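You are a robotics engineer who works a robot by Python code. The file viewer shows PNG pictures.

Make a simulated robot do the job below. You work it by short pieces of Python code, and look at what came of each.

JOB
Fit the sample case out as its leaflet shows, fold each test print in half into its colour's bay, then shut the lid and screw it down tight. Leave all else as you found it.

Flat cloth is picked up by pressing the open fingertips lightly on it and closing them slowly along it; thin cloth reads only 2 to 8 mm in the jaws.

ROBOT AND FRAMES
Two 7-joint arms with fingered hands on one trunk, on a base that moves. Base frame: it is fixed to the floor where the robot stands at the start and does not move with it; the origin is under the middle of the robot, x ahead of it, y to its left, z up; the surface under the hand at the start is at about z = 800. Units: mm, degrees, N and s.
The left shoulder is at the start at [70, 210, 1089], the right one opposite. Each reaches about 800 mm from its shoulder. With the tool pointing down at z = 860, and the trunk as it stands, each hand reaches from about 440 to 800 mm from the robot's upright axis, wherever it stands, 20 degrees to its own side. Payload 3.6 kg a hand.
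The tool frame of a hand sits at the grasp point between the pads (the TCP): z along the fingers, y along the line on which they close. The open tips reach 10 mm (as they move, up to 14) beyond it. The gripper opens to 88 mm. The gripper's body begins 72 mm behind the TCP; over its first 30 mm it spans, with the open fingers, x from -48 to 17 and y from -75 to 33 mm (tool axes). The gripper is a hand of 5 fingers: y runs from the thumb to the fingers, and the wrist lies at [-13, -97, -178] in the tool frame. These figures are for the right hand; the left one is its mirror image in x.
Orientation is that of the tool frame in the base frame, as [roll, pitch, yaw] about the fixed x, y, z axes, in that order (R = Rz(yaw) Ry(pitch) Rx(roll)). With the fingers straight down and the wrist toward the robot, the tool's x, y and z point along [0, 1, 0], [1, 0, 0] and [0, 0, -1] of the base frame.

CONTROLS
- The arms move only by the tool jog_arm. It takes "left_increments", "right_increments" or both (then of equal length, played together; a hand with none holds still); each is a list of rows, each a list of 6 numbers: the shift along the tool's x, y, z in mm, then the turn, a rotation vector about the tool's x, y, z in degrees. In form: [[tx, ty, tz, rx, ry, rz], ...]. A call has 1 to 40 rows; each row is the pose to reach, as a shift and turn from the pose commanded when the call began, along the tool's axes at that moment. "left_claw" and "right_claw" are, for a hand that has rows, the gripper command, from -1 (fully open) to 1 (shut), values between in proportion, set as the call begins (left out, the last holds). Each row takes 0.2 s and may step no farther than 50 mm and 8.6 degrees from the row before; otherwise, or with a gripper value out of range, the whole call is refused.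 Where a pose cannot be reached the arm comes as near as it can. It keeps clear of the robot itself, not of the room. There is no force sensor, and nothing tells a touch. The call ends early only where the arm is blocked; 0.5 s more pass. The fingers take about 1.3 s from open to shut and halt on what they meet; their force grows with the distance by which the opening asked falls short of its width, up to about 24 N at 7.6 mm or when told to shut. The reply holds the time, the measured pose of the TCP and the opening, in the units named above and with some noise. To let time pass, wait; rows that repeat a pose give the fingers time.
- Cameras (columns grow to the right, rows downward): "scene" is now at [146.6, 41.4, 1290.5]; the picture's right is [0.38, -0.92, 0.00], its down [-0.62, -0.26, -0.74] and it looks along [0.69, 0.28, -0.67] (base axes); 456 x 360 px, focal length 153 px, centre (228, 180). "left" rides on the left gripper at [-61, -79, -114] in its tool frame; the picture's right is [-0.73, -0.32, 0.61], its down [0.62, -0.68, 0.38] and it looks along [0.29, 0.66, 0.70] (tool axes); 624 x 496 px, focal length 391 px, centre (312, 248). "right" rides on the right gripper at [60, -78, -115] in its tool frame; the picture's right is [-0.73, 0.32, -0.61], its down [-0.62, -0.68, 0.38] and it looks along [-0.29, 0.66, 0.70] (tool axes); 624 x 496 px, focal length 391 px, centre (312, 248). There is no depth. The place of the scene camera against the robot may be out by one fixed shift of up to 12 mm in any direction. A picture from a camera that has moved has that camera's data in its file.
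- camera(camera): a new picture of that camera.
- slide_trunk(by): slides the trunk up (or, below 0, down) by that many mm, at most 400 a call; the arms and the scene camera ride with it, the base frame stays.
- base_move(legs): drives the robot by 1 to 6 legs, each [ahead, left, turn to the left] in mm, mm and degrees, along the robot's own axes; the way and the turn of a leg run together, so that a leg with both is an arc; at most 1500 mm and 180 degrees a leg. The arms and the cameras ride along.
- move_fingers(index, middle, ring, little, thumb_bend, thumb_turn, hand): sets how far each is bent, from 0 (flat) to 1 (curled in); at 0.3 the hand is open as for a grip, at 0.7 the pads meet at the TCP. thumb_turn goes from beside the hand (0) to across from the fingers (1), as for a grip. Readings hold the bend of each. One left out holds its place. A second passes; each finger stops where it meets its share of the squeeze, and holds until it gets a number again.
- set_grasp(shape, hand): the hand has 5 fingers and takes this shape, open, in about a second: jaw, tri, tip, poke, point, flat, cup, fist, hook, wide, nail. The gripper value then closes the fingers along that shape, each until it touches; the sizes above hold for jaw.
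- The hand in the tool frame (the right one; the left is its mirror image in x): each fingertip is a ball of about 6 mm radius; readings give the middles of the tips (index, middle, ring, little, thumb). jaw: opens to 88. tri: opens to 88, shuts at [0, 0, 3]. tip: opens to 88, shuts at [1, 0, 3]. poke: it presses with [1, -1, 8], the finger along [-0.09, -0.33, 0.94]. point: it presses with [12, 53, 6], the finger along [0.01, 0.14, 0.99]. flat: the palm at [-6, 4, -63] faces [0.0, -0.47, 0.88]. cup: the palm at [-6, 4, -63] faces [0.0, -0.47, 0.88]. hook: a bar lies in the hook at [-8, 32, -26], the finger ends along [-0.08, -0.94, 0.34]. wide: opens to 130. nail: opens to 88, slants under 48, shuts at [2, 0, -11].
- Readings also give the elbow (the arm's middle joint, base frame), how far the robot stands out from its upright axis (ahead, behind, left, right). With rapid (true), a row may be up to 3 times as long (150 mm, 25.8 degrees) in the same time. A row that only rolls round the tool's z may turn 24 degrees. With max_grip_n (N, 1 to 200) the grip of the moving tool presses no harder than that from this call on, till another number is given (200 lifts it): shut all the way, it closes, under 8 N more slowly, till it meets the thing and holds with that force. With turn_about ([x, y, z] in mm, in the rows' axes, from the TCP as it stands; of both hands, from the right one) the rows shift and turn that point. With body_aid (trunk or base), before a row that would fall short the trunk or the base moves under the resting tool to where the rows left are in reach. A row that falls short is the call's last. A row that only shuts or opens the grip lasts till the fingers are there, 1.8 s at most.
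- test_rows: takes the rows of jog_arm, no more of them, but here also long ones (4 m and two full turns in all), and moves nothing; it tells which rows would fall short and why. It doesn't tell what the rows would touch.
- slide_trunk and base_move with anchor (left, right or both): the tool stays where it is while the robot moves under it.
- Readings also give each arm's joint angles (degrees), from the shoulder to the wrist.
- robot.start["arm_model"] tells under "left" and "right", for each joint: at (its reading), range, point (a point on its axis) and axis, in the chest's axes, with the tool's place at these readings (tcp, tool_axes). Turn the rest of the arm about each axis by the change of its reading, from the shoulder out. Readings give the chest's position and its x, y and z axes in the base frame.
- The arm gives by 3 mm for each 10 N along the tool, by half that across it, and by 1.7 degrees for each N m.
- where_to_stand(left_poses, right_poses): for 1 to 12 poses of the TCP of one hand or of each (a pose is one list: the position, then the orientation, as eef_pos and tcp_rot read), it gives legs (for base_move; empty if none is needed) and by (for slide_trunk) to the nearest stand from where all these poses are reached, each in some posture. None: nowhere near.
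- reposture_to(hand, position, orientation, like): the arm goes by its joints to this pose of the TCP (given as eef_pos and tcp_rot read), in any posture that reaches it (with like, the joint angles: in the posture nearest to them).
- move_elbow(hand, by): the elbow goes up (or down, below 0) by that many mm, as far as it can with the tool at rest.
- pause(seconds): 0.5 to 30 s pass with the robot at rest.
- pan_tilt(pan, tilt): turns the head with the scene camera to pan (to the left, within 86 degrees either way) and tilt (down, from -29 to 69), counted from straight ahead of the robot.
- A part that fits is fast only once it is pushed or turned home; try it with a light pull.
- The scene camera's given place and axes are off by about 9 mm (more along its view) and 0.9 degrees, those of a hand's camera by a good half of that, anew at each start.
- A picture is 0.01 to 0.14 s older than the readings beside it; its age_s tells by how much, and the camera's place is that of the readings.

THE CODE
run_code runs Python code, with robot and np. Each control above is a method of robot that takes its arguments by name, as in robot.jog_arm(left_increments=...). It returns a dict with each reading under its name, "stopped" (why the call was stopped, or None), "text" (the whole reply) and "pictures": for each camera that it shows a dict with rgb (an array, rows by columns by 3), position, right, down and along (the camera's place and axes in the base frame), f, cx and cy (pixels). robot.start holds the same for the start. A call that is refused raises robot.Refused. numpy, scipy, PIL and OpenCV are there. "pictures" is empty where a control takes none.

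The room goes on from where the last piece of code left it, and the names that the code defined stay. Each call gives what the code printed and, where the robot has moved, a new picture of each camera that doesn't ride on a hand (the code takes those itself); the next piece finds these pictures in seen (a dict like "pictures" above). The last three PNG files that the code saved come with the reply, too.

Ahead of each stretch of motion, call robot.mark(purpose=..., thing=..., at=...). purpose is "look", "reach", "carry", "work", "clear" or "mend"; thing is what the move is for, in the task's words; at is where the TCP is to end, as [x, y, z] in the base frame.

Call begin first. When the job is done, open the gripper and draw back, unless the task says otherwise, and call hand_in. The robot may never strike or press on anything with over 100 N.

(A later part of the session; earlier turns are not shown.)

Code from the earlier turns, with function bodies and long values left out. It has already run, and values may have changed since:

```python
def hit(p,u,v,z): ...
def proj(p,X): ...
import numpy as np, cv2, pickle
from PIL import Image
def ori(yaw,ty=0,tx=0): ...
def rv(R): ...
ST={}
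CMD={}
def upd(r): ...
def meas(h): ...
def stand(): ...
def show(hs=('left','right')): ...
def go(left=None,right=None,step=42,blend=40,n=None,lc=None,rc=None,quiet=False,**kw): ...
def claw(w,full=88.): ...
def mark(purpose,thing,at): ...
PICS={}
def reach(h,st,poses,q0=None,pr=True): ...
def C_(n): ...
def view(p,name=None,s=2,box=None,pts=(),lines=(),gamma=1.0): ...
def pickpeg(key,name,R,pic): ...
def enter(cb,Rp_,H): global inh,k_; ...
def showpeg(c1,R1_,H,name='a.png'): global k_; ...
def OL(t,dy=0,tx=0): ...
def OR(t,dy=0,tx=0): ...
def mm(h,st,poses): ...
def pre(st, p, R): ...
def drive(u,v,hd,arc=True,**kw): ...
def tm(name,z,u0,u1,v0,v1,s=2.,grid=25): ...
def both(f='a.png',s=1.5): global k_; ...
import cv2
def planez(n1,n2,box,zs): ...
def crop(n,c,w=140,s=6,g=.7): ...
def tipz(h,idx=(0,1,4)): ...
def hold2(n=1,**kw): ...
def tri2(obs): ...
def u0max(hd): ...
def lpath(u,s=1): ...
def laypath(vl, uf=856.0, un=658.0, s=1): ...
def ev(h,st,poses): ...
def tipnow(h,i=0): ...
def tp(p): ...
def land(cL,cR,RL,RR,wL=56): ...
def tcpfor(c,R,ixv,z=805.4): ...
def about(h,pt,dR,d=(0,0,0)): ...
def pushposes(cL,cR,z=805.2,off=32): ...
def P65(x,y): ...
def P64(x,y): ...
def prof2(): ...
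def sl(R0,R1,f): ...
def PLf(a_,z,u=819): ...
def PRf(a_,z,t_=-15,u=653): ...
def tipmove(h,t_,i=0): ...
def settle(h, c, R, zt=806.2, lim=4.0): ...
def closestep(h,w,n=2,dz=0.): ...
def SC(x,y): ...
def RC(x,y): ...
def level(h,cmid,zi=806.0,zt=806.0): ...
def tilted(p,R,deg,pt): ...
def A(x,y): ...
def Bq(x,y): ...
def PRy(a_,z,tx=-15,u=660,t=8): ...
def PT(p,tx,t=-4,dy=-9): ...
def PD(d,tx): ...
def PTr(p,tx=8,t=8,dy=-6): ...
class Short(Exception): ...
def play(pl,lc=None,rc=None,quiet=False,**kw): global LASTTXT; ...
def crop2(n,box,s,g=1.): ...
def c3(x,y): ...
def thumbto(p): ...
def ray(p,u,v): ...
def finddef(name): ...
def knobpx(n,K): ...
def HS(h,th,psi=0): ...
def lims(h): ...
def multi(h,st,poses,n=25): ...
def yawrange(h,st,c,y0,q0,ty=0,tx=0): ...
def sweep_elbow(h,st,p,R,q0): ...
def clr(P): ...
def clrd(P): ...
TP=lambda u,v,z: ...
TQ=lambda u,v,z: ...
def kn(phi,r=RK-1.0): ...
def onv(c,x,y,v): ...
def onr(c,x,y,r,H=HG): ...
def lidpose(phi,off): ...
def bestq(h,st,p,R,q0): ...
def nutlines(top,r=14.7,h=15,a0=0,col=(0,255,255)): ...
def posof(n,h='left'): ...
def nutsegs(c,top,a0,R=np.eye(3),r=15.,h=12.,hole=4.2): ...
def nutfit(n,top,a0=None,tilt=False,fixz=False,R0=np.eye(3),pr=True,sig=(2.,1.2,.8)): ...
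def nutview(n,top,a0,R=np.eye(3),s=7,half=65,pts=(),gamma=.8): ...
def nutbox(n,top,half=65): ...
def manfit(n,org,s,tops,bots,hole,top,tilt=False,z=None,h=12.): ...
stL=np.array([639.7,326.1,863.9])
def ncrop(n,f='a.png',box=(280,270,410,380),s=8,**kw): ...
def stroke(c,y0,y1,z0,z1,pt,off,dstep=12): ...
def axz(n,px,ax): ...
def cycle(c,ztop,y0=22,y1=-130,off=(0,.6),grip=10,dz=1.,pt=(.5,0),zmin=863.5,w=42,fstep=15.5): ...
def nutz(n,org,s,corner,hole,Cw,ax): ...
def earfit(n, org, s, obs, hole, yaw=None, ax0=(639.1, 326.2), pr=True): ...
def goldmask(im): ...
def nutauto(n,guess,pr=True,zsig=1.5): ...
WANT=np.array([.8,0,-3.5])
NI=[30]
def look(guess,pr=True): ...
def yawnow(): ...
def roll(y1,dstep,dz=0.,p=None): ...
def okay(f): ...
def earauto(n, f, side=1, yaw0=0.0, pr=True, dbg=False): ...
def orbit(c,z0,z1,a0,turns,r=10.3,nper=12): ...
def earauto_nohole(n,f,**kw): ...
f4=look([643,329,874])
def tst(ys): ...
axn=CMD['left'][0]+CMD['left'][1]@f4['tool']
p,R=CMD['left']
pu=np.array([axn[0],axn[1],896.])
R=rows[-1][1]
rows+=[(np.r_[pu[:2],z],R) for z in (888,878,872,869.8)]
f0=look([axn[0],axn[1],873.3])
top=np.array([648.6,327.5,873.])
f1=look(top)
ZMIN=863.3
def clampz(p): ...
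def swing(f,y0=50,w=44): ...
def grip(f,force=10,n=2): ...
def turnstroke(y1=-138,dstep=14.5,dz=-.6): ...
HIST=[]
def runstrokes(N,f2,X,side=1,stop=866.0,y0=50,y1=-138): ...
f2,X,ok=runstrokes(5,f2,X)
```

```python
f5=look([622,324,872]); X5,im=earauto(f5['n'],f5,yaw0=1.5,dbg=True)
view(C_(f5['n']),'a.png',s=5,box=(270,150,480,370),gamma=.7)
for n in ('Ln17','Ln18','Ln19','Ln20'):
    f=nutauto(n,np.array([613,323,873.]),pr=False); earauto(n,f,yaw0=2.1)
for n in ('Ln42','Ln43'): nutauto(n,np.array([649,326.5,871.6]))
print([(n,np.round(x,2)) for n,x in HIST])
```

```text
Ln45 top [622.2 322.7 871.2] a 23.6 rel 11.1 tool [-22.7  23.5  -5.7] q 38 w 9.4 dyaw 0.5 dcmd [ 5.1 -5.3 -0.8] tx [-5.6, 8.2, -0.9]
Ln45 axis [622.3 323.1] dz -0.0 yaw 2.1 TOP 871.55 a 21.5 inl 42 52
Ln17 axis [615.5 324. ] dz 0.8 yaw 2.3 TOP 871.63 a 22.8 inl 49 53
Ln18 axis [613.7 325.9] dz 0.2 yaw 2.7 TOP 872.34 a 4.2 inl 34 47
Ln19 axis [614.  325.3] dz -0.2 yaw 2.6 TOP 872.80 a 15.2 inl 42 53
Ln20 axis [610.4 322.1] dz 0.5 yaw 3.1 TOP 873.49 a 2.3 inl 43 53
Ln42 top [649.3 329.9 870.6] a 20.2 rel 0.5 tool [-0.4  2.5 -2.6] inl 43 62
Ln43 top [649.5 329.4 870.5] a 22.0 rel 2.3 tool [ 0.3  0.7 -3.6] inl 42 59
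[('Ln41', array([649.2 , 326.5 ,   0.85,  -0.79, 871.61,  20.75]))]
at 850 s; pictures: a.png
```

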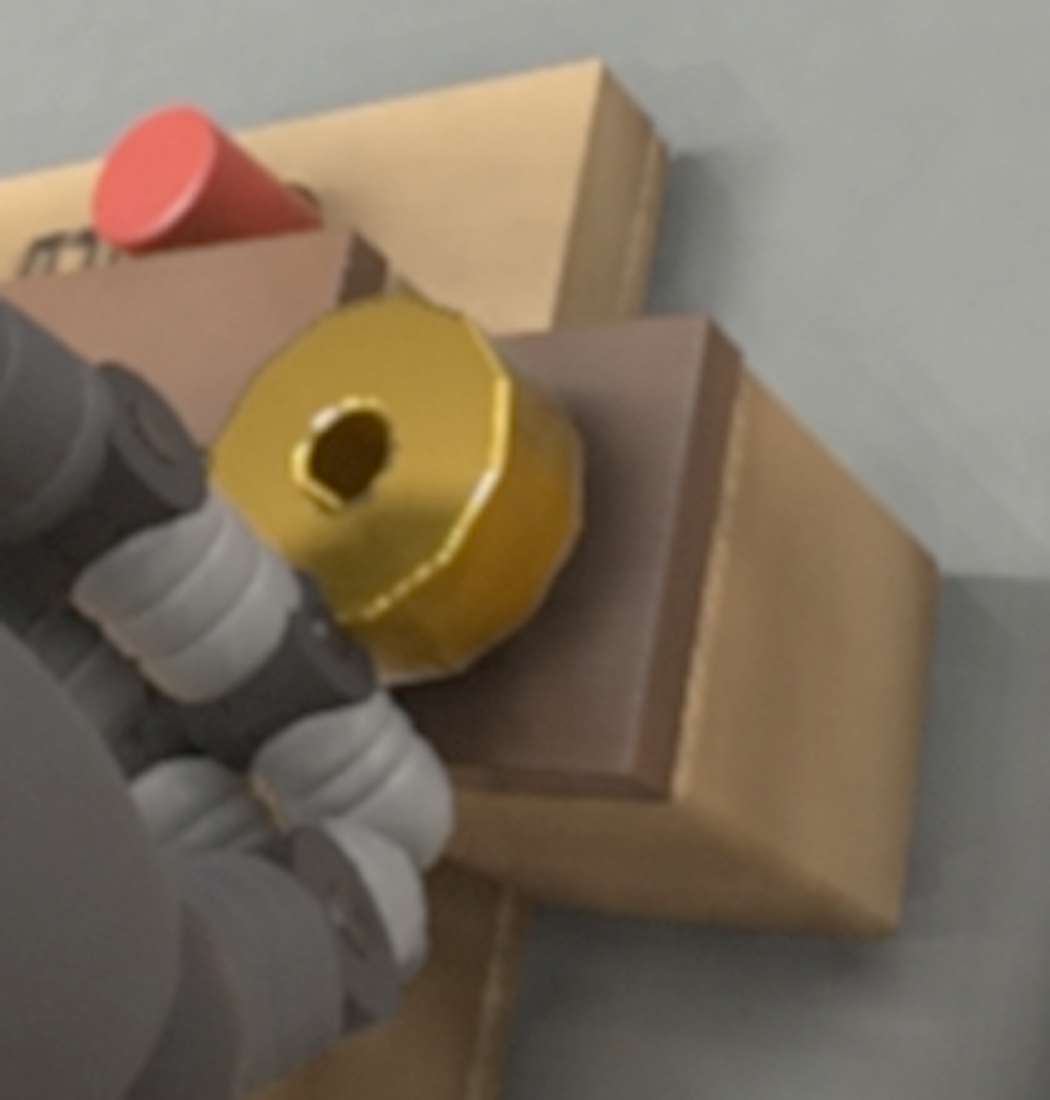

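```python
c_=[]
for n in PICS:
    if 'st' not in PICS[n] or PICS[n]['cam']=='scene': continue
    c=C_(n)
    for X_ in (np.array([715.4,421,816.]),np.array([816.5,400,816.])):
        if PICS[n]['st']['time']>712 and X_[0]<800: continue
        d=X_-c['position']; w=d@c['along']
        if w<50: continue
        x,y=proj(c,X_)
        if 15<x<609 and 15<y<481 and goldmask(c['rgb'][int(y)-2:int(y)+3,int(x)-2:int(x)+3]).mean()>.8:
            el=np.degrees(np.arcsin(-d[2]/np.linalg.norm(d)))
            if w<620: c_.append((round(el),round(w),n,x,y,X_))
c_.sort(key=lambda a:a[0]+a[1]/40); print([(a[0],a[1],a[2]) for a in c_[:18]])
ims=[]
for el,w,n,x,y,X_ in c_[:12]:
    r=int(30*391/w); im=cv2.getRectSubPix(PICS[n]['rgb'],(2*r,2*r),(float(x-.5),float(y-.5))); im=cv2.resize(im,(450,450),interpolation=cv2.INTER_CUBIC)
    im=(255*(im/255.)**.7).astype(np.uint8); cv2.putText(im,n+' el %d'%el,(4,20),0,0.7,(255,255,255),2); ims.append(im)
while len(ims)%4: ims.append(np.zeros_like(ims[0]))
Image.fromarray(np.vstack([np.hstack(ims[i:i+4]) for i in range(0,len(ims),4)])).save('a.png')
```

```text
[(17, 413, 'Rc113'), (21, 269, 'L22'), (21, 323, 'Rc137'), (28, 188, 'L22'), (22, 438, 'Rc107'), (24, 400, 'Rc109'), (21, 578, 'R44'), (21, 578, 'Rp10'), (22, 556, 'R20'), (22, 556, 'R22'), (22, 556, 'R23'), (22, 556, 'Rd1'), (22, 556, 'Rd2'), (22, 557, 'R21'), (22, 557, 'R24'), (22, 557, 'R25'), (22, 557, 'Rd3'), (22, 557, 'Rd4')]
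at 850 s; pictures: a.png
```

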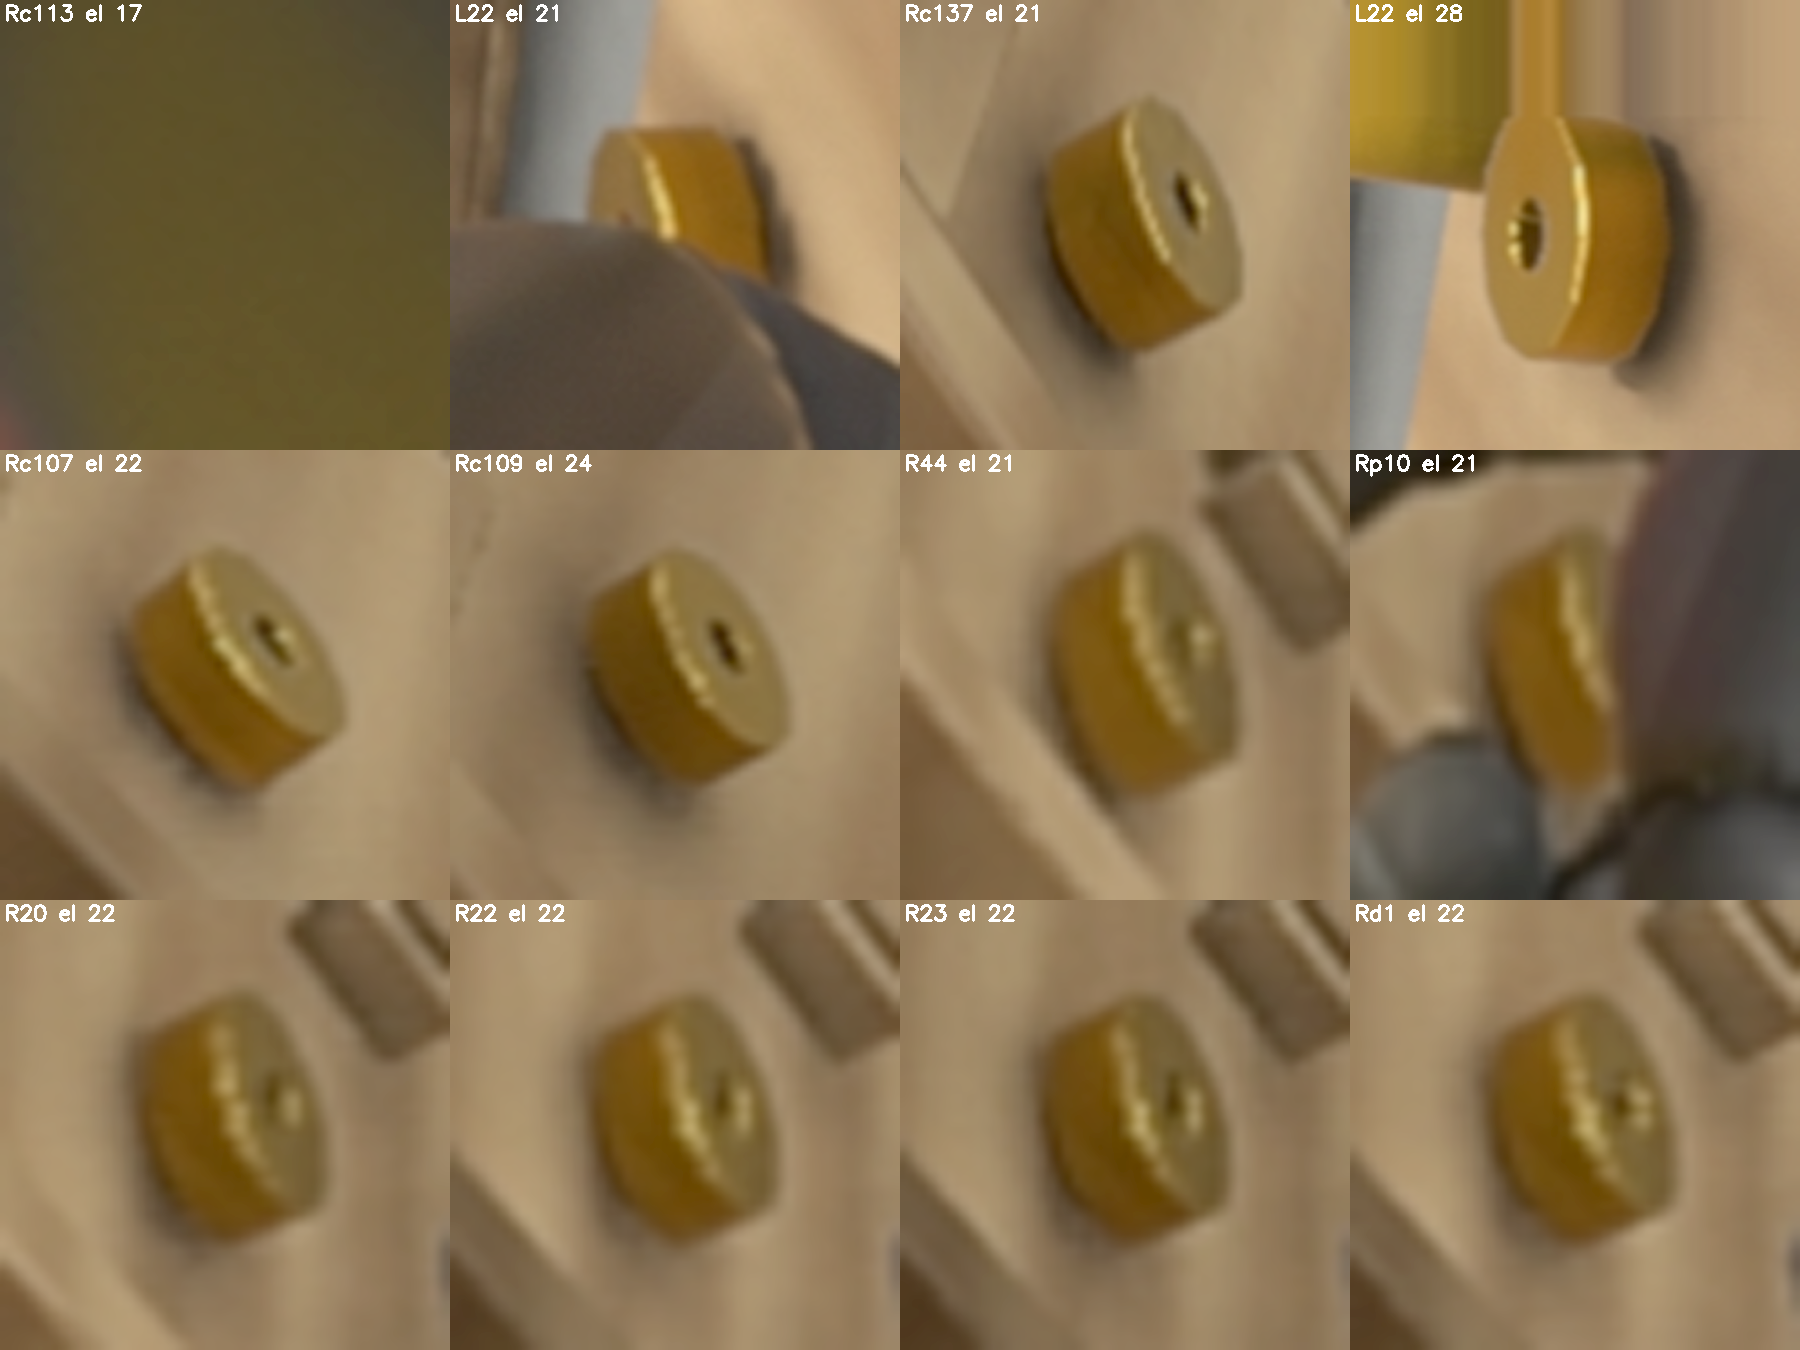

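```python
p,R=CMD['left']; axn=np.array([621.5,322.8,871.6])
mark('mend','brass nut',axn)
way=[(p+[10,-8,3],R),(p+[10,-8,24],R),(np.array([635,322,893.]),ori(-60)),(np.array([axn[0],axn[1],890.]),ori(8))]
go(left=way,step=30,blend=6,quiet=True)
go(left=[(np.array([axn[0],axn[1],878.]),ori(12)),(np.array([axn[0],axn[1],868.2]),ori(12))],step=7,blend=3,lc=claw(48))
f0=look(axn); ncrop(f0['n'],box=(260,250,430,400),s=6);
```

```text
left [621.3 323.  868.5] [11.8  0.   0.2] w 47.7 dcmd [-0.2  0.2  0.3] [-0.   0.2 -0.2] q [84, 52, -112, 111, 37, -72, 105] elb [ 443.  569. 1168.]
t 858.8 stand [  59.3  227.7  -16.4 1200.5] stopped None
    Ln46 top [622.9 326.4 868.4] a 24.4 rel 12.6 tool [3.  2.2 0.1] q 48 w 47.7 dyaw -0.2 dcmd [-0.2  0.2  0.3] tx [-7.4, 6.8, -0.6]
at 859 s; pictures: scene, a.png
```

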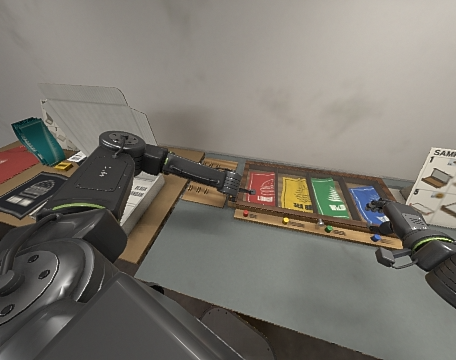

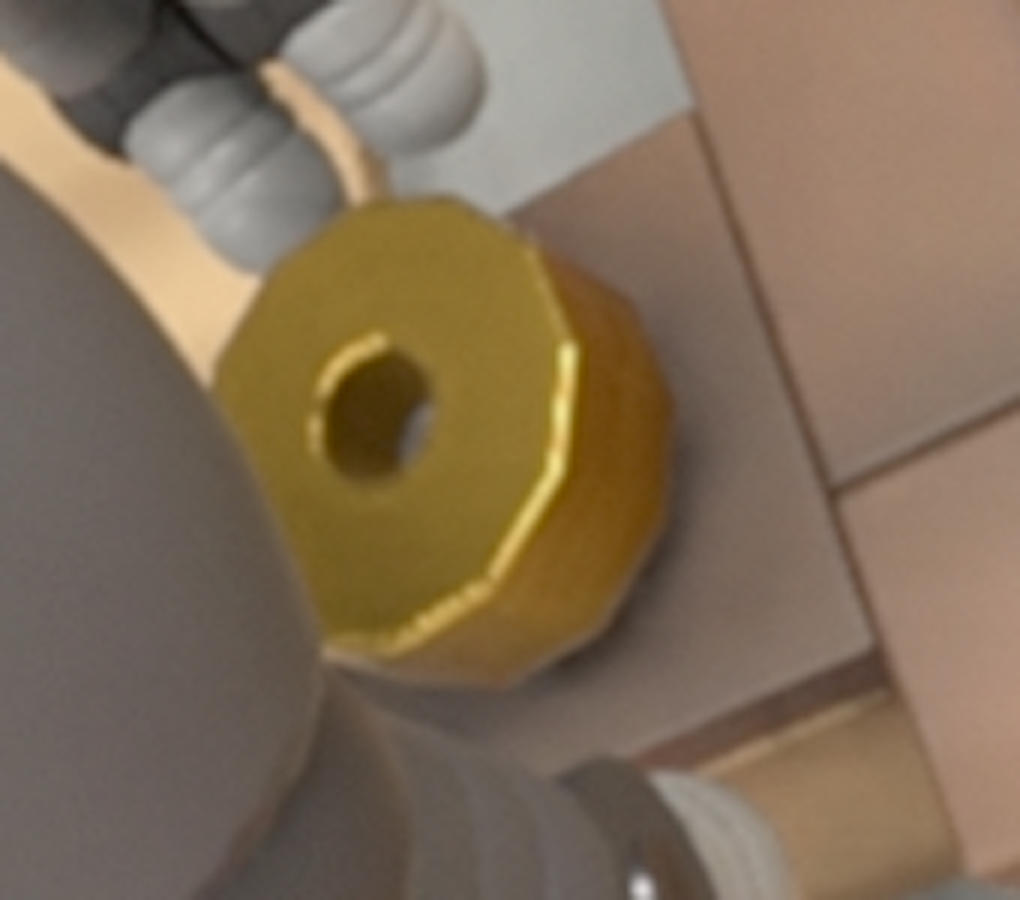

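```python
X=earfit('Ln46',(260,250),6,[((20,-20,853),(692,113)),((-20,-20,853),(875,645))],(370,412),yaw=1.7)
f0=nutauto('Ln46',np.array([X[0],X[1],X[2]+X[4]]),zsig=.3)
grip(f0); f1=look([X[0],X[1],X[2]+X[4]])
if okay(f1):
    p,R=CMD['left']; d=np.array([23.,1.0,0]); mark('mend','sample case',p+d)
    play({'left':[(p+d*f,R) for f in (.1,.28,.5,.72,.9,1,.9,.8)]})
    f2=look([638,327,871]); ncrop(f2['n'],box=(260,250,430,400),s=6);
```

```text
Ln46 axis [622.1 325.6] dz -1.4 yaw 1.6 top 871.79 rms 0.24
Ln46 top [622.8 326.4 868.5] a 24.4 rel 12.6 tool [3.  2.2 0. ] inl 48 59
    Ln47 top [625.1 325.3 871.3] a 21.3 rel 9.5 tool [ 0.9  2.3 -4.4] q 48 w 29.7 dyaw -0.2 dcmd [ 0.4 -0.8  0.1] tx [-7.3, 7.1, -0.5]
left [639.8 324.6 867. ] [12.   0.2 -0.1] w 24.9 dcmd [-1.3 -0.8  0.2] [ 0.2 -0.1 -0. ] q [84, 51, -111, 107, 38, -70, 103] elb [ 448.  563. 1168.]
t 861.9 stand [  58.3  226.9  -16.4 1200.8] stopped None
    Ln48 top [634.9 326.6 870.3] a 24.6 rel 12.6 tool [ 3.  -4.4 -3.3] q 42 w 24.9 dyaw -0.0 dcmd [-1.3 -0.8  0.2] tx [-5.8, 7.3, 1.7]
at 862 s; pictures: scene, a.png
```

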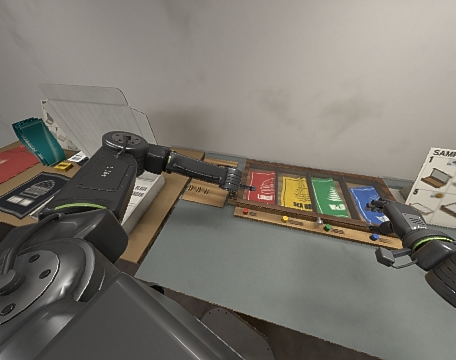

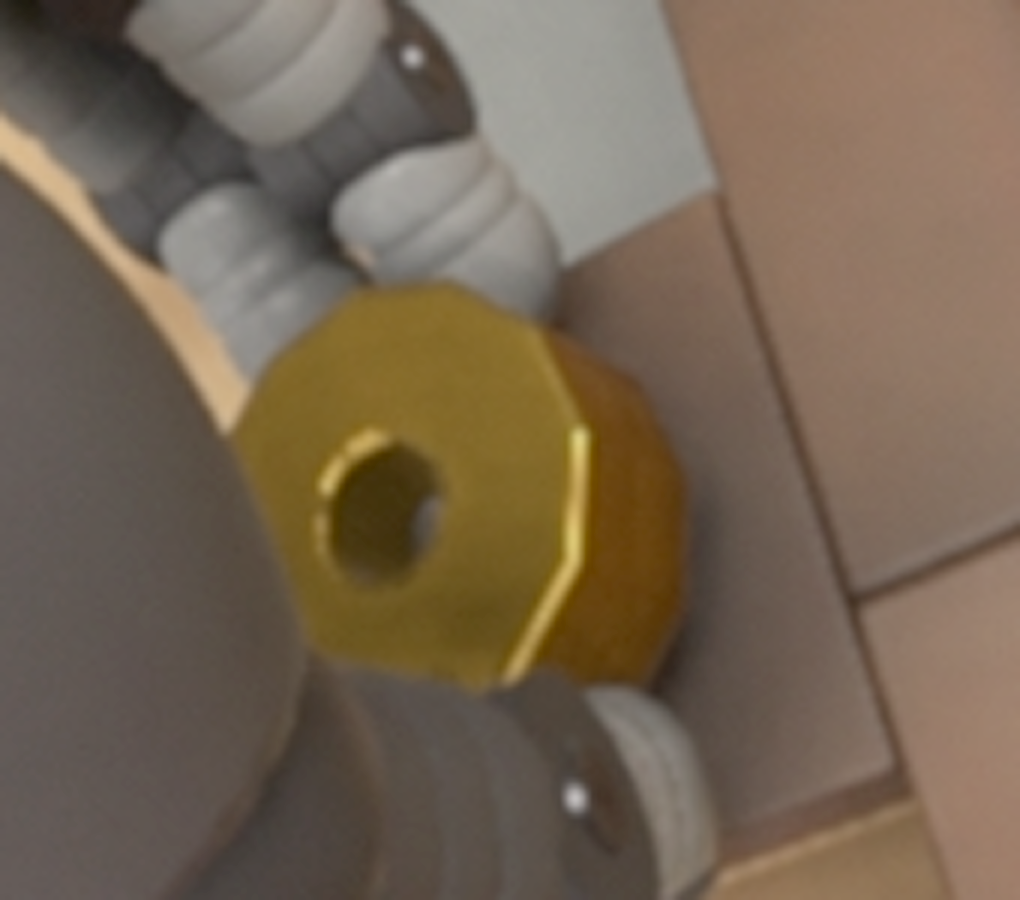

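```python
mark('work','brass nut',stL+[0,0,4])
p,R=CMD['left']; t_=(p+R@np.array([1.8,-3.8,0]),R)
play({'left':[t_]*3},lc=1,max_grip_n=24,quiet=True)
g0=look([635.5,326.6,871]); ims=[ncrop(g0['n'],f=None,box=(270,260,420,390),s=4)]
for k in range(3):
    if not okay(g0): break
    play({'left':roll(yawnow()-10,5)},quiet=True); g0=look([635.5,326.6,871]); ims.append(ncrop(g0['n'],f=None,box=(270,260,420,390),s=4))
while len(ims)<4: ims.append(ims[0]*0)
Image.fromarray(np.vstack([np.hstack(ims[:2]),np.hstack(ims[2:])])).save('a.png'); print(ST['left_fingertips'])
```

```text
Ln49 top [635.8 325.6 870.1] a 26.6 rel 14.6 tool [ 1.7 -1.1 -2.1] q 43 w 19.1 dyaw -0.0 dcmd [ 0.2 -2.3  1.2] tx [-5.8, 7.9, 1.8]
    Ln50 top [636.2 326.8 868.9] a 18.1 rel 15.9 tool [ 2.8 -0.4 -0.8] q 45 w 19.1 dyaw 0.2 dcmd [-0.3 -2.5  1.2] tx [-6.7, 9.0, 0.7]
    Ln51 top [636.6 326.7 869.9] a 29.9 rel 8.0 tool [ 2.6 -0.4 -2.3] q 45 w 18.7 dyaw -0.1 dcmd [-0.4 -2.3  0.8] tx [-7.9, 7.6, 3.3]
    Ln52 top [636.2 325.8 869.7] a 21.5 rel 9.4 tool [ 1.4 -0.6 -1.8] q 47 w 18.8 dyaw 0.1 dcmd [-0.7 -2.   1.1] tx [-7.9, 7.4, 2.7]
[[-7.9, 12.9, 2.0], [7.4, 13.2, 0.5], [22.7, -3.1, -54.8], [30.9, -4.6, -59.7], [2.7, -19.9, 3.2]]
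at 866 s; pictures: scene, a.png
```

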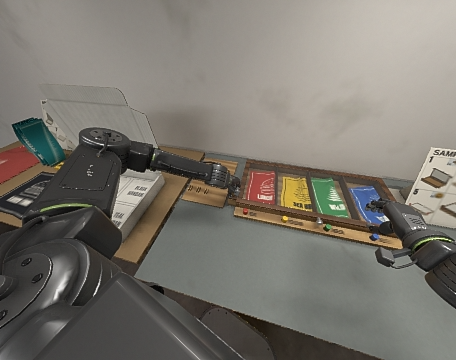

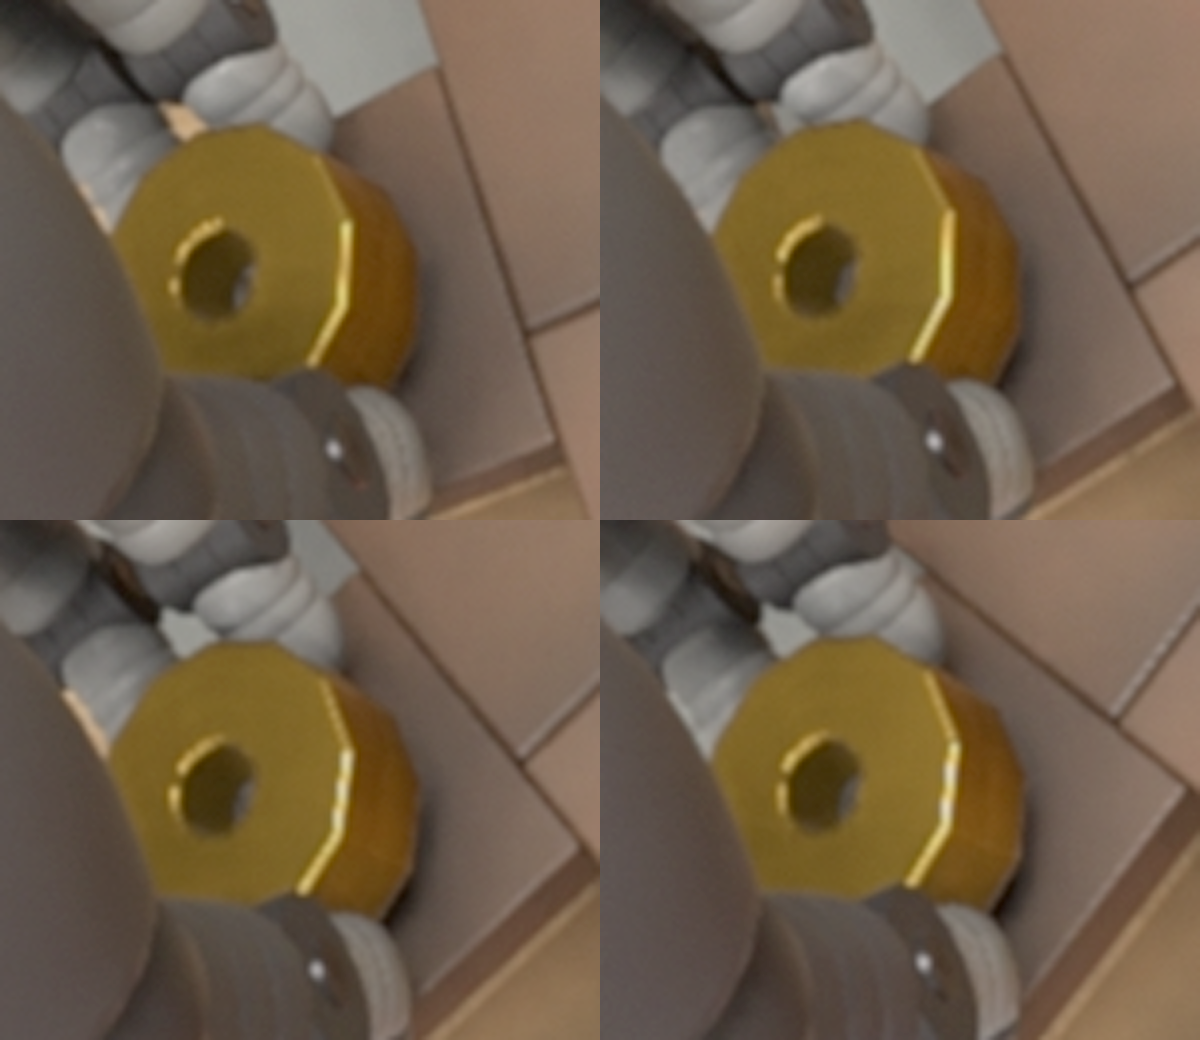

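```python
def stepturn(N,d,top,ymin=-130):
    g=look(top,pr=False); ims=[]
    for k in range(N):
        if not okay(g) or yawnow()-d<ymin: print('stop'); break
        p,R=CMD['left']; dd=R@np.r_[(g['tool']-WANT)[:2]*.25,0]; n_=np.linalg.norm(dd); dd=dd*min(1,.4/max(n_,1e-6))
        play({'left':roll(yawnow()-d,d/2,p=p+dd)},quiet=True); g=look(top); print('      yaw %.0f'%yawnow()); ims.append(ncrop(g['n'],f=None,box=(270,260,420,390),s=3))
        if rv(meas('left')[1]@CMD['left'][1].T)[2]>.55: print('torque'); break
    while len(ims)%4 or not ims: ims.append(np.zeros((390,450,3),np.uint8))
    Image.fromarray(np.vstack([np.hstack(ims[i:i+4]) for i in range(0,len(ims),4)])).save('a.png')
    return g
g0=stepturn(7,15,[636,326.6,871])
```

```text
Ln54 top [638.3 325.  869.7] a 0.4 rel 3.2 tool [ 1.8  3.4 -0.6] q 46 w 16.5 dyaw 0.2 dcmd [-2.4 -1.3  2.3] tx [-12.9, 8.9, 2.8]
      yaw -33
stop
at 867 s; pictures: scene, a.png
```

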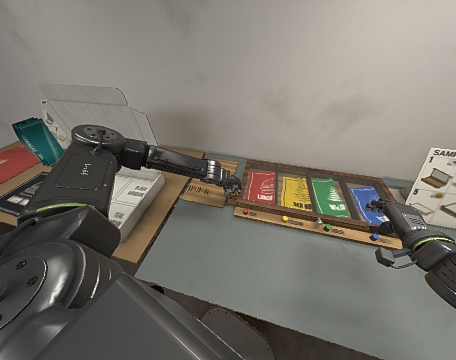

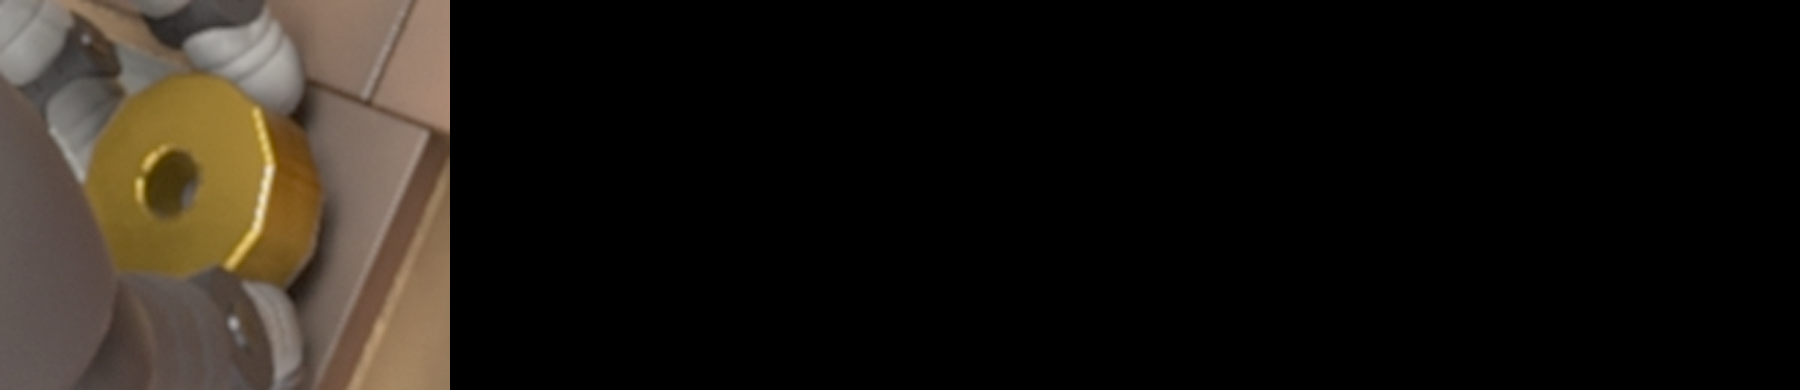

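```python
print(ST['left_fingertips'])
p,R=CMD['left']; p2=p+R@np.array([.7,1.5,1.5])
play({'left':[(p2,R),(p2,R)]+roll(30,21,p=p2)},lc=claw(46),max_grip_n=8,quiet=True)
f0=look([638,325.5,870.5]); ncrop(f0['n'],box=(260,250,430,400),s=6); print(ST['left_fingertips'])
```

```text
[[-12.9, 9.6, 2.3], [8.9, 14.1, 1.5], [22.7, -3.1, -54.8], [30.9, -4.6, -59.7], [2.8, -18.0, 1.7]]
    Ln55 top [633.4 326.6 870.9] a 28.6 rel 28.8 tool [ 2.5 -4.4 -5.4] q 48 w 47.0 dyaw -0.2 dcmd [-0.   0.2  0.3] tx [-7.2, 6.3, -0.1]
[[-7.2, 28.8, 2.5], [6.3, 28.5, 3.4], [20.7, -4.7, -48.1], [30.1, -8.5, -52.8], [-0.1, -31.3, 1.2]]
at 868 s; pictures: scene, a.png
```

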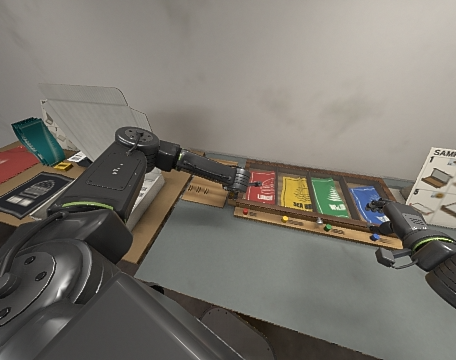

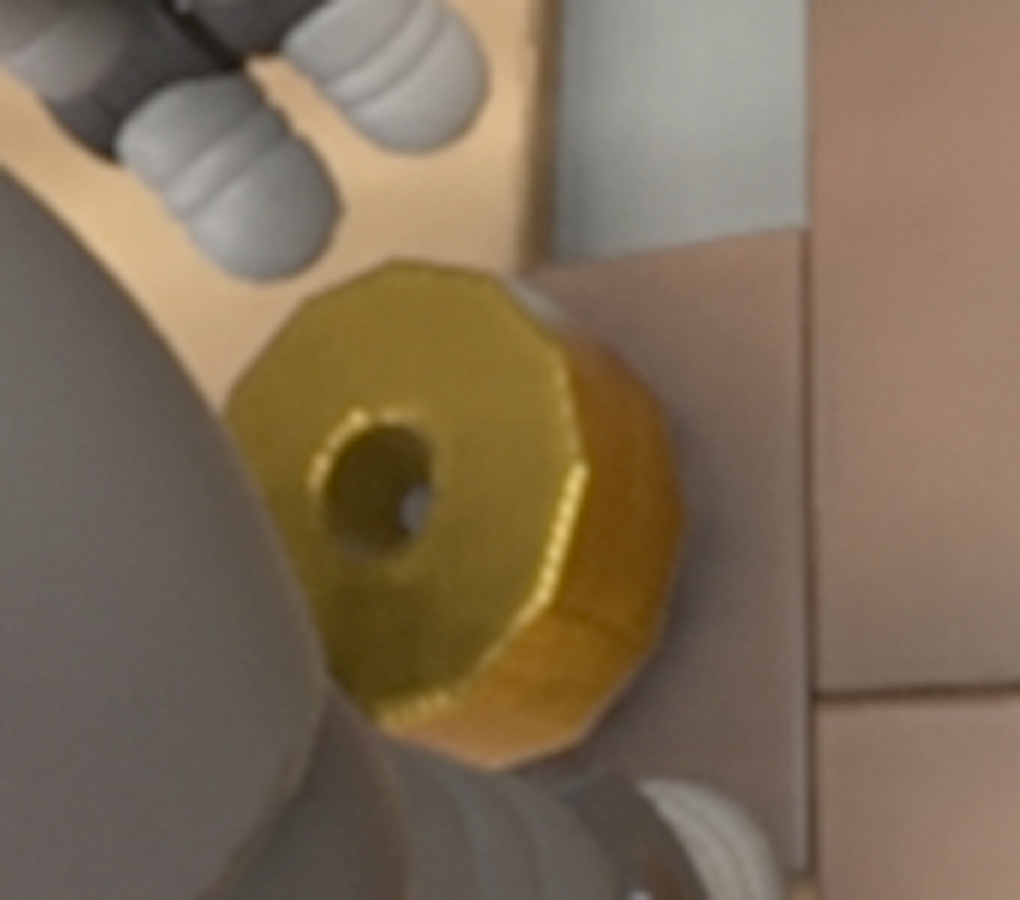

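```python
X=earfit('Ln55',(260,250),6,[((20,-20,853),(805,227)),((-20,-20,853),(812,872))],(370,485),yaw=.3)
grip(f0,force=8)
g0=stepturn(8,20,[634,326.5,871])
```

```text
Ln55 axis [633.  325.8] dz 0.9 yaw 0.3 top 871.77 rms 0.12
    Ln57 top [634.6 327.1 870.1] a 0.0 rel 20.0 tool [ 4.  -0.3 -3. ] q 39 w 29.8 dyaw -0.0 dcmd [ 0.7 -2.6  1.1] tx [-7.7, 7.1, -2.3]
      yaw 10
    Ln58 top [636.1 326.2 870.5] a 2.9 rel 12.3 tool [-0.1 -0.1 -3.8] q 42 w 27.4 dyaw 0.6 dcmd [1.3 0.1 0.7] tx [-6.5, 7.2, -3.7]
      yaw -10
torque
at 871 s; pictures: scene, a.png
```

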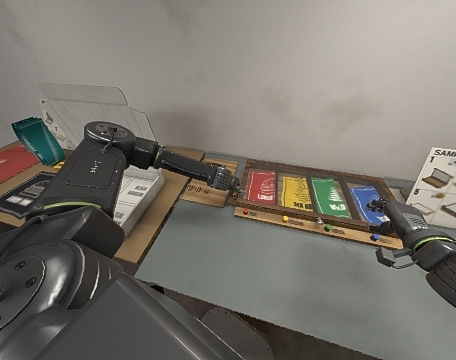

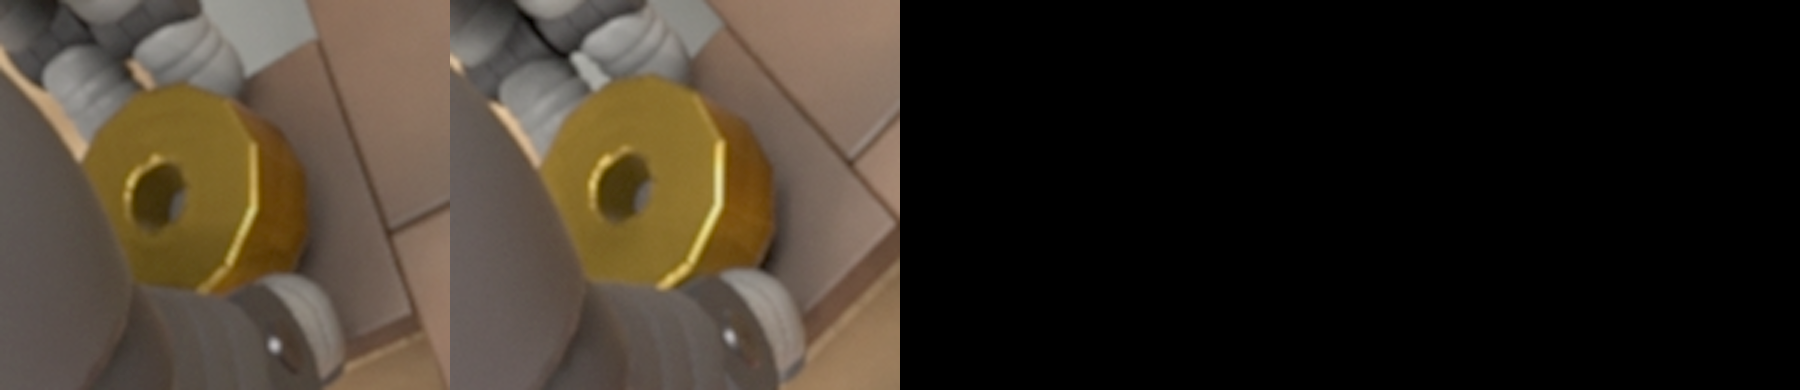

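```python
print([(n,PICS[n]['st']['left_width'],PICS[n]['st']['time']) for n in ['Ln%d'%i for i in (22,32,37,40,43,47,55,56,57,58)]])
ims=[]
for k in range(4):
    play({'left':roll(yawnow()-7,3.5)},quiet=True); g0=look([635.5,326.5,871]); print('      yaw %.0f'%yawnow(),ST['left_bend']); ims.append(ncrop(g0['n'],f=None,box=(270,260,420,390),s=3))
    if not okay(g0): break
Image.fromarray(np.hstack(ims)).save('a.png')
```

```text
[('Ln22', 23.4, 805.4), ('Ln32', 23.6, 810.9), ('Ln37', 22.9, 831.2), ('Ln40', 27.0, 838.7), ('Ln43', 32.3, 846.1), ('Ln47', 29.7, 859.7), ('Ln55', 47.0, 868.2), ('Ln56', 34.1, 869.2), ('Ln57', 29.8, 870.2), ('Ln58', 27.4, 871.2)]
    Ln59 top [635.  327.1 868.1] a 5.9 rel 22.2 tool [-0.3 -1.6  0.2] q 42 w 27.8 dyaw 0.7 dcmd [1.8 0.8 2.3] tx [-6.9, 7.2, -6.0]
      yaw -17 [0.56, 0.61, 1.0, 1.0, 0.56, 0.98]
    Ln60 top [635.3 326.9 869. ] a 6.6 rel 29.9 tool [ 0.4 -1.9 -1.6] q 38 w 28.2 dyaw 0.7 dcmd [ 2.  -0.4  1.4] tx [-5.2, 7.2, -8.2]
      yaw -24 [0.55, 0.61, 1.0, 1.0, 0.56, 0.96]
    Ln61 top [636.5 324.8 870.4] a 9.0 rel 8.8 tool [-1.6 -0.1 -2.1] q 38 w 28.5 dyaw 1.2 dcmd [2.5 0.  2.3] tx [-5.7, 7.2, -11.4]
      yaw -31 [0.54, 0.61, 1.0, 1.0, 0.56, 0.95]
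    Ln62 top [635.4 325.3 869. ] a 6.7 rel 13.1 tool [-3.1 -0.9 -1.4] q 31 w 28.5 dyaw 1.6 dcmd [3.1 1.2 1.6] tx [-5.0, 7.2, -14.0]
      yaw -38 [0.54, 0.61, 1.0, 1.0, 0.57, 0.93]
at 875 s; pictures: scene, a.png
```

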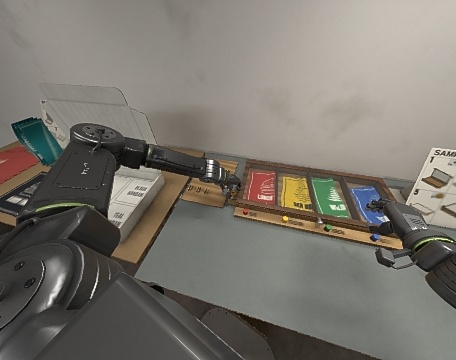

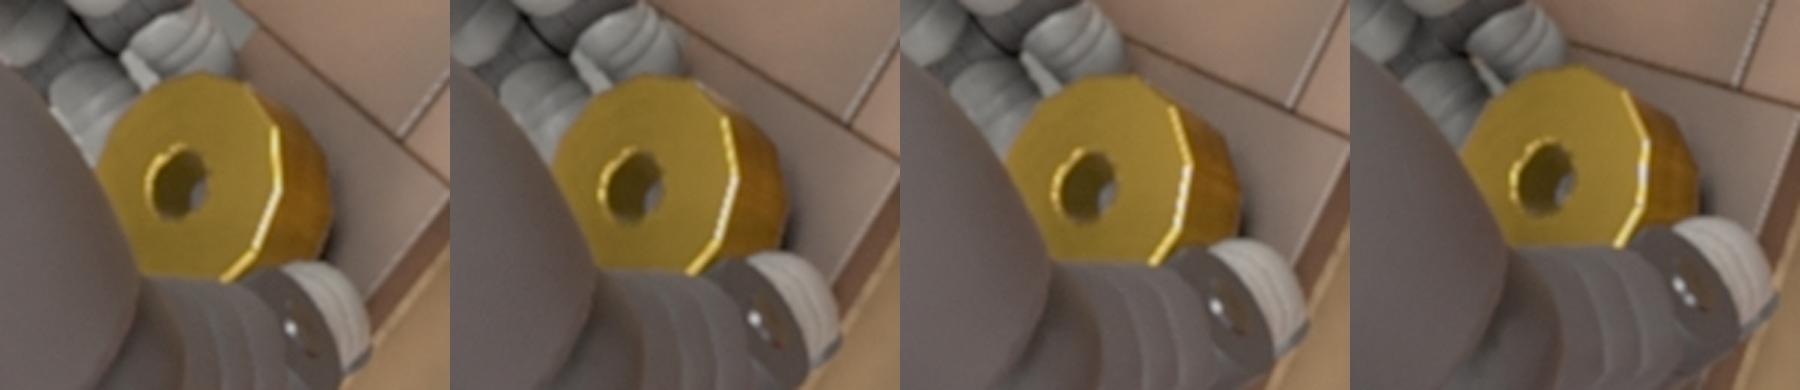

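```python
p,R=CMD['left']; pm=meas('left')[0]; p1=p+(pm-p)*[1,1,0]*.6
mark('clear','brass nut',p+[0,0,40])
play({'left':[(p1,R),(p1,R),(p1+[0,0,4],R),(p1+[0,0,16],R)]},lc=claw(56),quiet=True)
f6=look([635.5,326,871])
nA=np.array([816.5,400,822.])
mark('reach','brass nut',nA)
reach('left',tuple(stand()),[(nA+[0,0,30],ori(-15)),(nA,ori(-15)),(nA,ori(5)),(nA,ori(-40))])
ncrop(f6['n'],box=(260,230,500,460),s=4);
```

```text
Ln63 top [635.4 324.  869.4] a 5.0 rel 13.0 tool [-3.3 -1.  13.2] q 64 w 56.5 dyaw 0.0 dcmd [ 1.5 -0.8  0.6] tx [-7.8, 6.5, 0.3]
   [816. 400. 852.] [-15.   0.   0.] q [71, 42, -88, 48, 79, -36, 13] e 0.0 0.0 m 45 elb [ 460.  518. 1121.]
   [816. 400. 822.] [-15.   0.   0.] q [63, 38, -76, 41, 74, -36, 7] e 0.0 0.0 m 39 elb [ 456.  501. 1092.]
   [816. 400. 822.] [5. 0. 0.] q [63, 37, -75, 46, 50, -44, 44] e 0.0 0.0 m 37 elb [ 456.  497. 1088.]
   [816. 400. 822.] [-40.   0.   0.] q [63, 28, -53, 17, 91, -48, -53] e 7.5 0.4 m 15 elb [ 467.  453. 1091.]
at 876 s; pictures: scene, a.png
```

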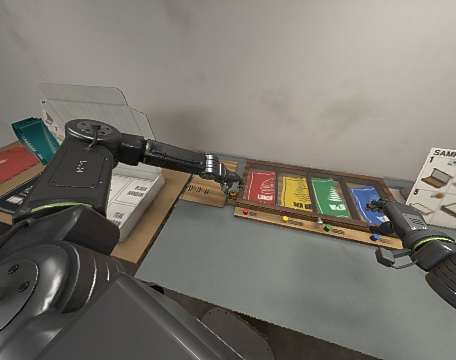

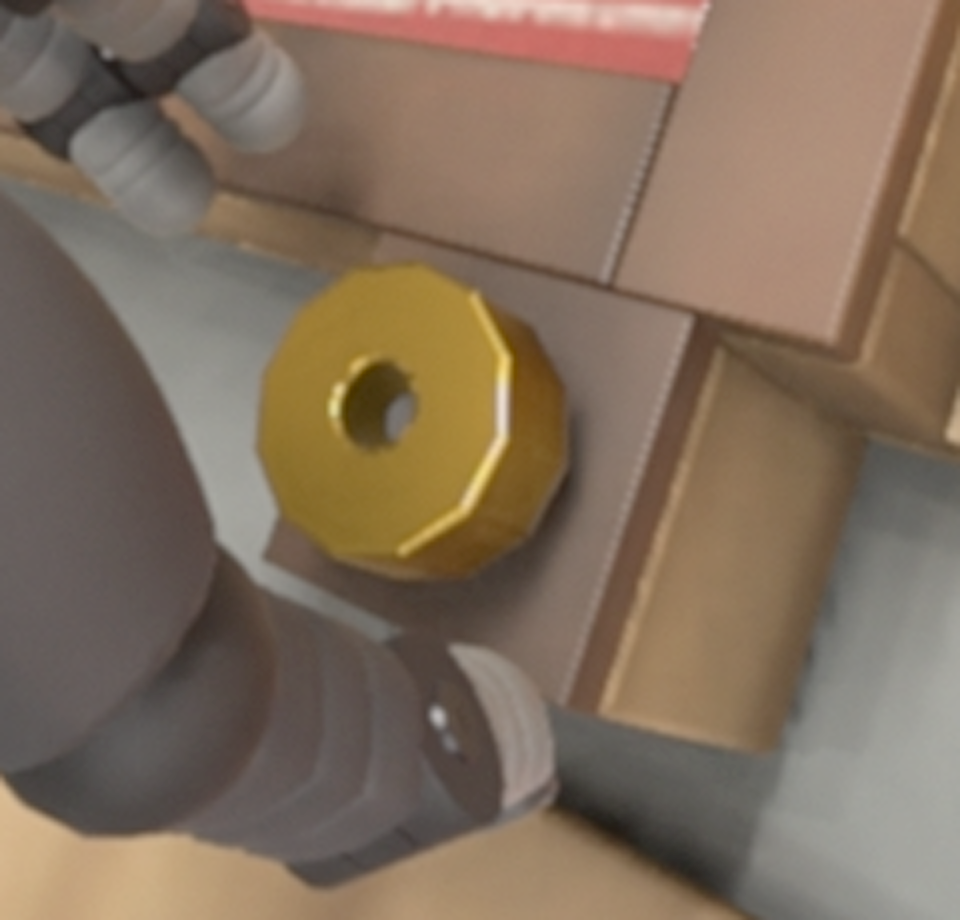

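```python
X=earfit('Ln63',(260,230),4,[((-20,-20,853),(694,318)),((-20,20,853),(565,700)),((20,20,853),(262,558)),((20,-20,853),(384,232)),((-20,20,800),(775,752))],(376,404))
c=C_('Ln63'); print('stud tip seen', axz('Ln63',(260+410/4,230+420/4),X))
c=C_('Ln1'); print('board corner',[hit(c,808/2,291/2,z).round(1) for z in (803,806.5,810)])
RN=ori(0)
go(left=[(np.array([660,335,905.]),ori(-30)),(np.array([790,395,890.]),ori(-6)),(nA+[0,0,30],RN)],lc=claw(50))
f0=look(nA); ncrop(f0['n'],box=(260,230,500,460),s=4);
```

```text
Ln63 axis [634.6 324. ] dz -0.3 yaw 0.7 top 870.81 rms 0.65
stud tip seen (np.float64(864.0), np.float64(0.2))
board corner [array([931.5, 364. , 803. ]), array([927.8, 363.9, 806.5]), array([924. , 363.8, 810. ])]
left [814.4 399.  850.5] [-0.  -0.3  0. ] w 50.0 dcmd [-2.1 -1.  -1.5] [-0.3  0.  -0. ] q [84, 39, -118, 54, 74, -32, 51] elb [ 469.  509. 1165.]
t 877.9 stand [  59.9  227.5  -16.4 1200.9] stopped None
    Ln64 top [818.  399.8 820.1] a 23.8 rel 23.8 tool [ 1.   3.6 30.4] q 73 w 50.0 dyaw -0.0 dcmd [-2.1 -1.  -1.5] tx [-7.2, 6.8, 0.7]
at 878 s; pictures: scene, a.png
```

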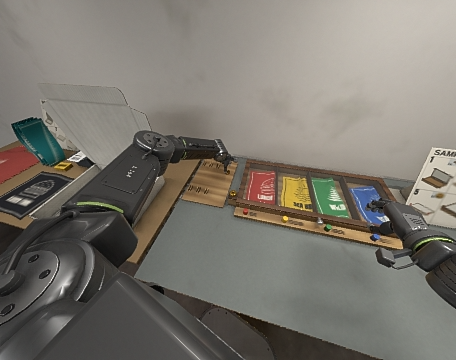

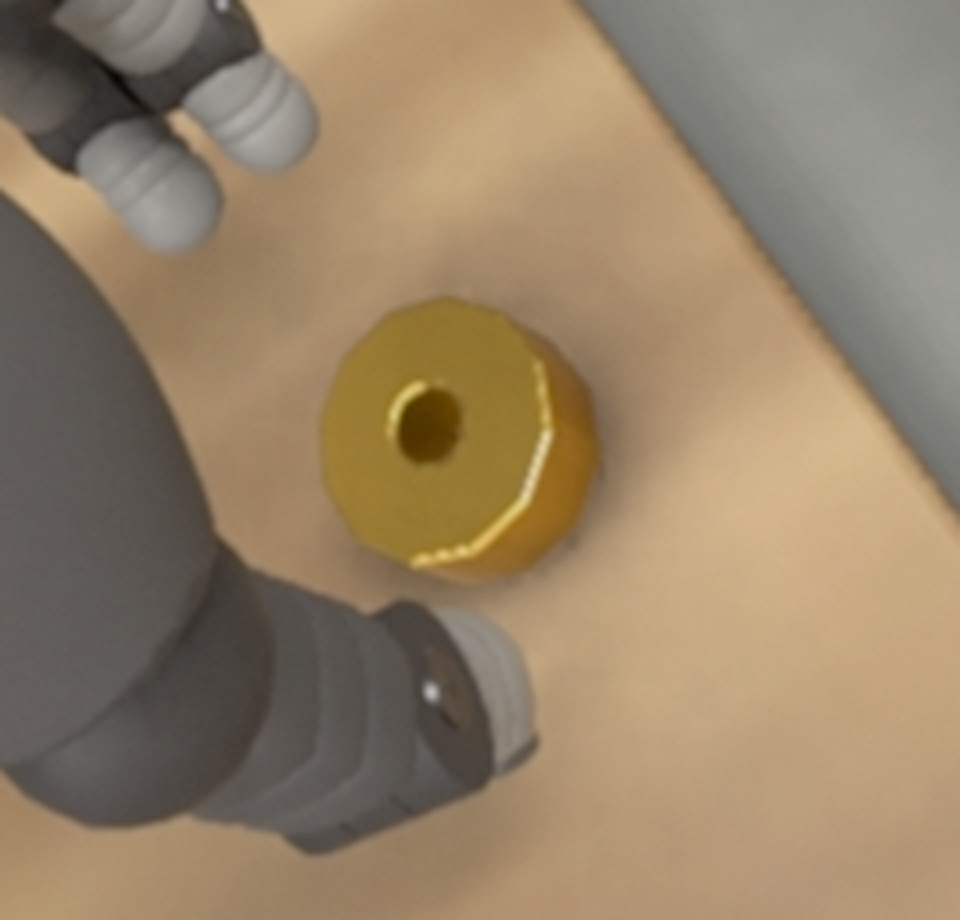

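```python
print(tri2([('Lc144',(506,277)),('Rc135',(36,217)),('Rc136',(154,126.7)),('Rc138',(226,69))]))
Image.fromarray(np.hstack([view(C_(n),None,s=12,box=(x-18,y-18,x+18,y+18),gamma=.7) for n,x,y in (('Lc144',506,277),('Rc135',36,217),('Rc136',154,127),('Rc138',226,69))])).save('b.png')
p,R=CMD['left']; t_=p+R@(f0['tool']-np.array([.8,0,-2.5]))+[0,0,1]
go(left=[(t_,R)],step=14,lc=claw(46))
f0=look([817.5,400,821.5]); ncrop(f0['n'],box=(260,250,430,400),s=6);
```

```text
[591.56 364.21 803.94]
left [820.1 399.5 819.5] [-0.  -0.2 -0.1] w 45.5 dcmd [ 0.  -0.7 -0.6] [-0.2 -0.1  0. ] q [78, 35, -116, 45, 78, -29, 45] elb [ 475.  490. 1133.]
t 880.0 stand [  60.1  227.2  -16.4 1200.9] stopped None
    Ln65 top [817.9 399.6 820. ] a 23.6 rel 23.6 tool [ 0.1 -2.2 -0.6] q 57 w 45.5 dyaw 0.0 dcmd [ 0.  -0.7 -0.6] tx [-7.2, 6.5, -0.8]
at 880 s; pictures: scene, b.png, a.png
```

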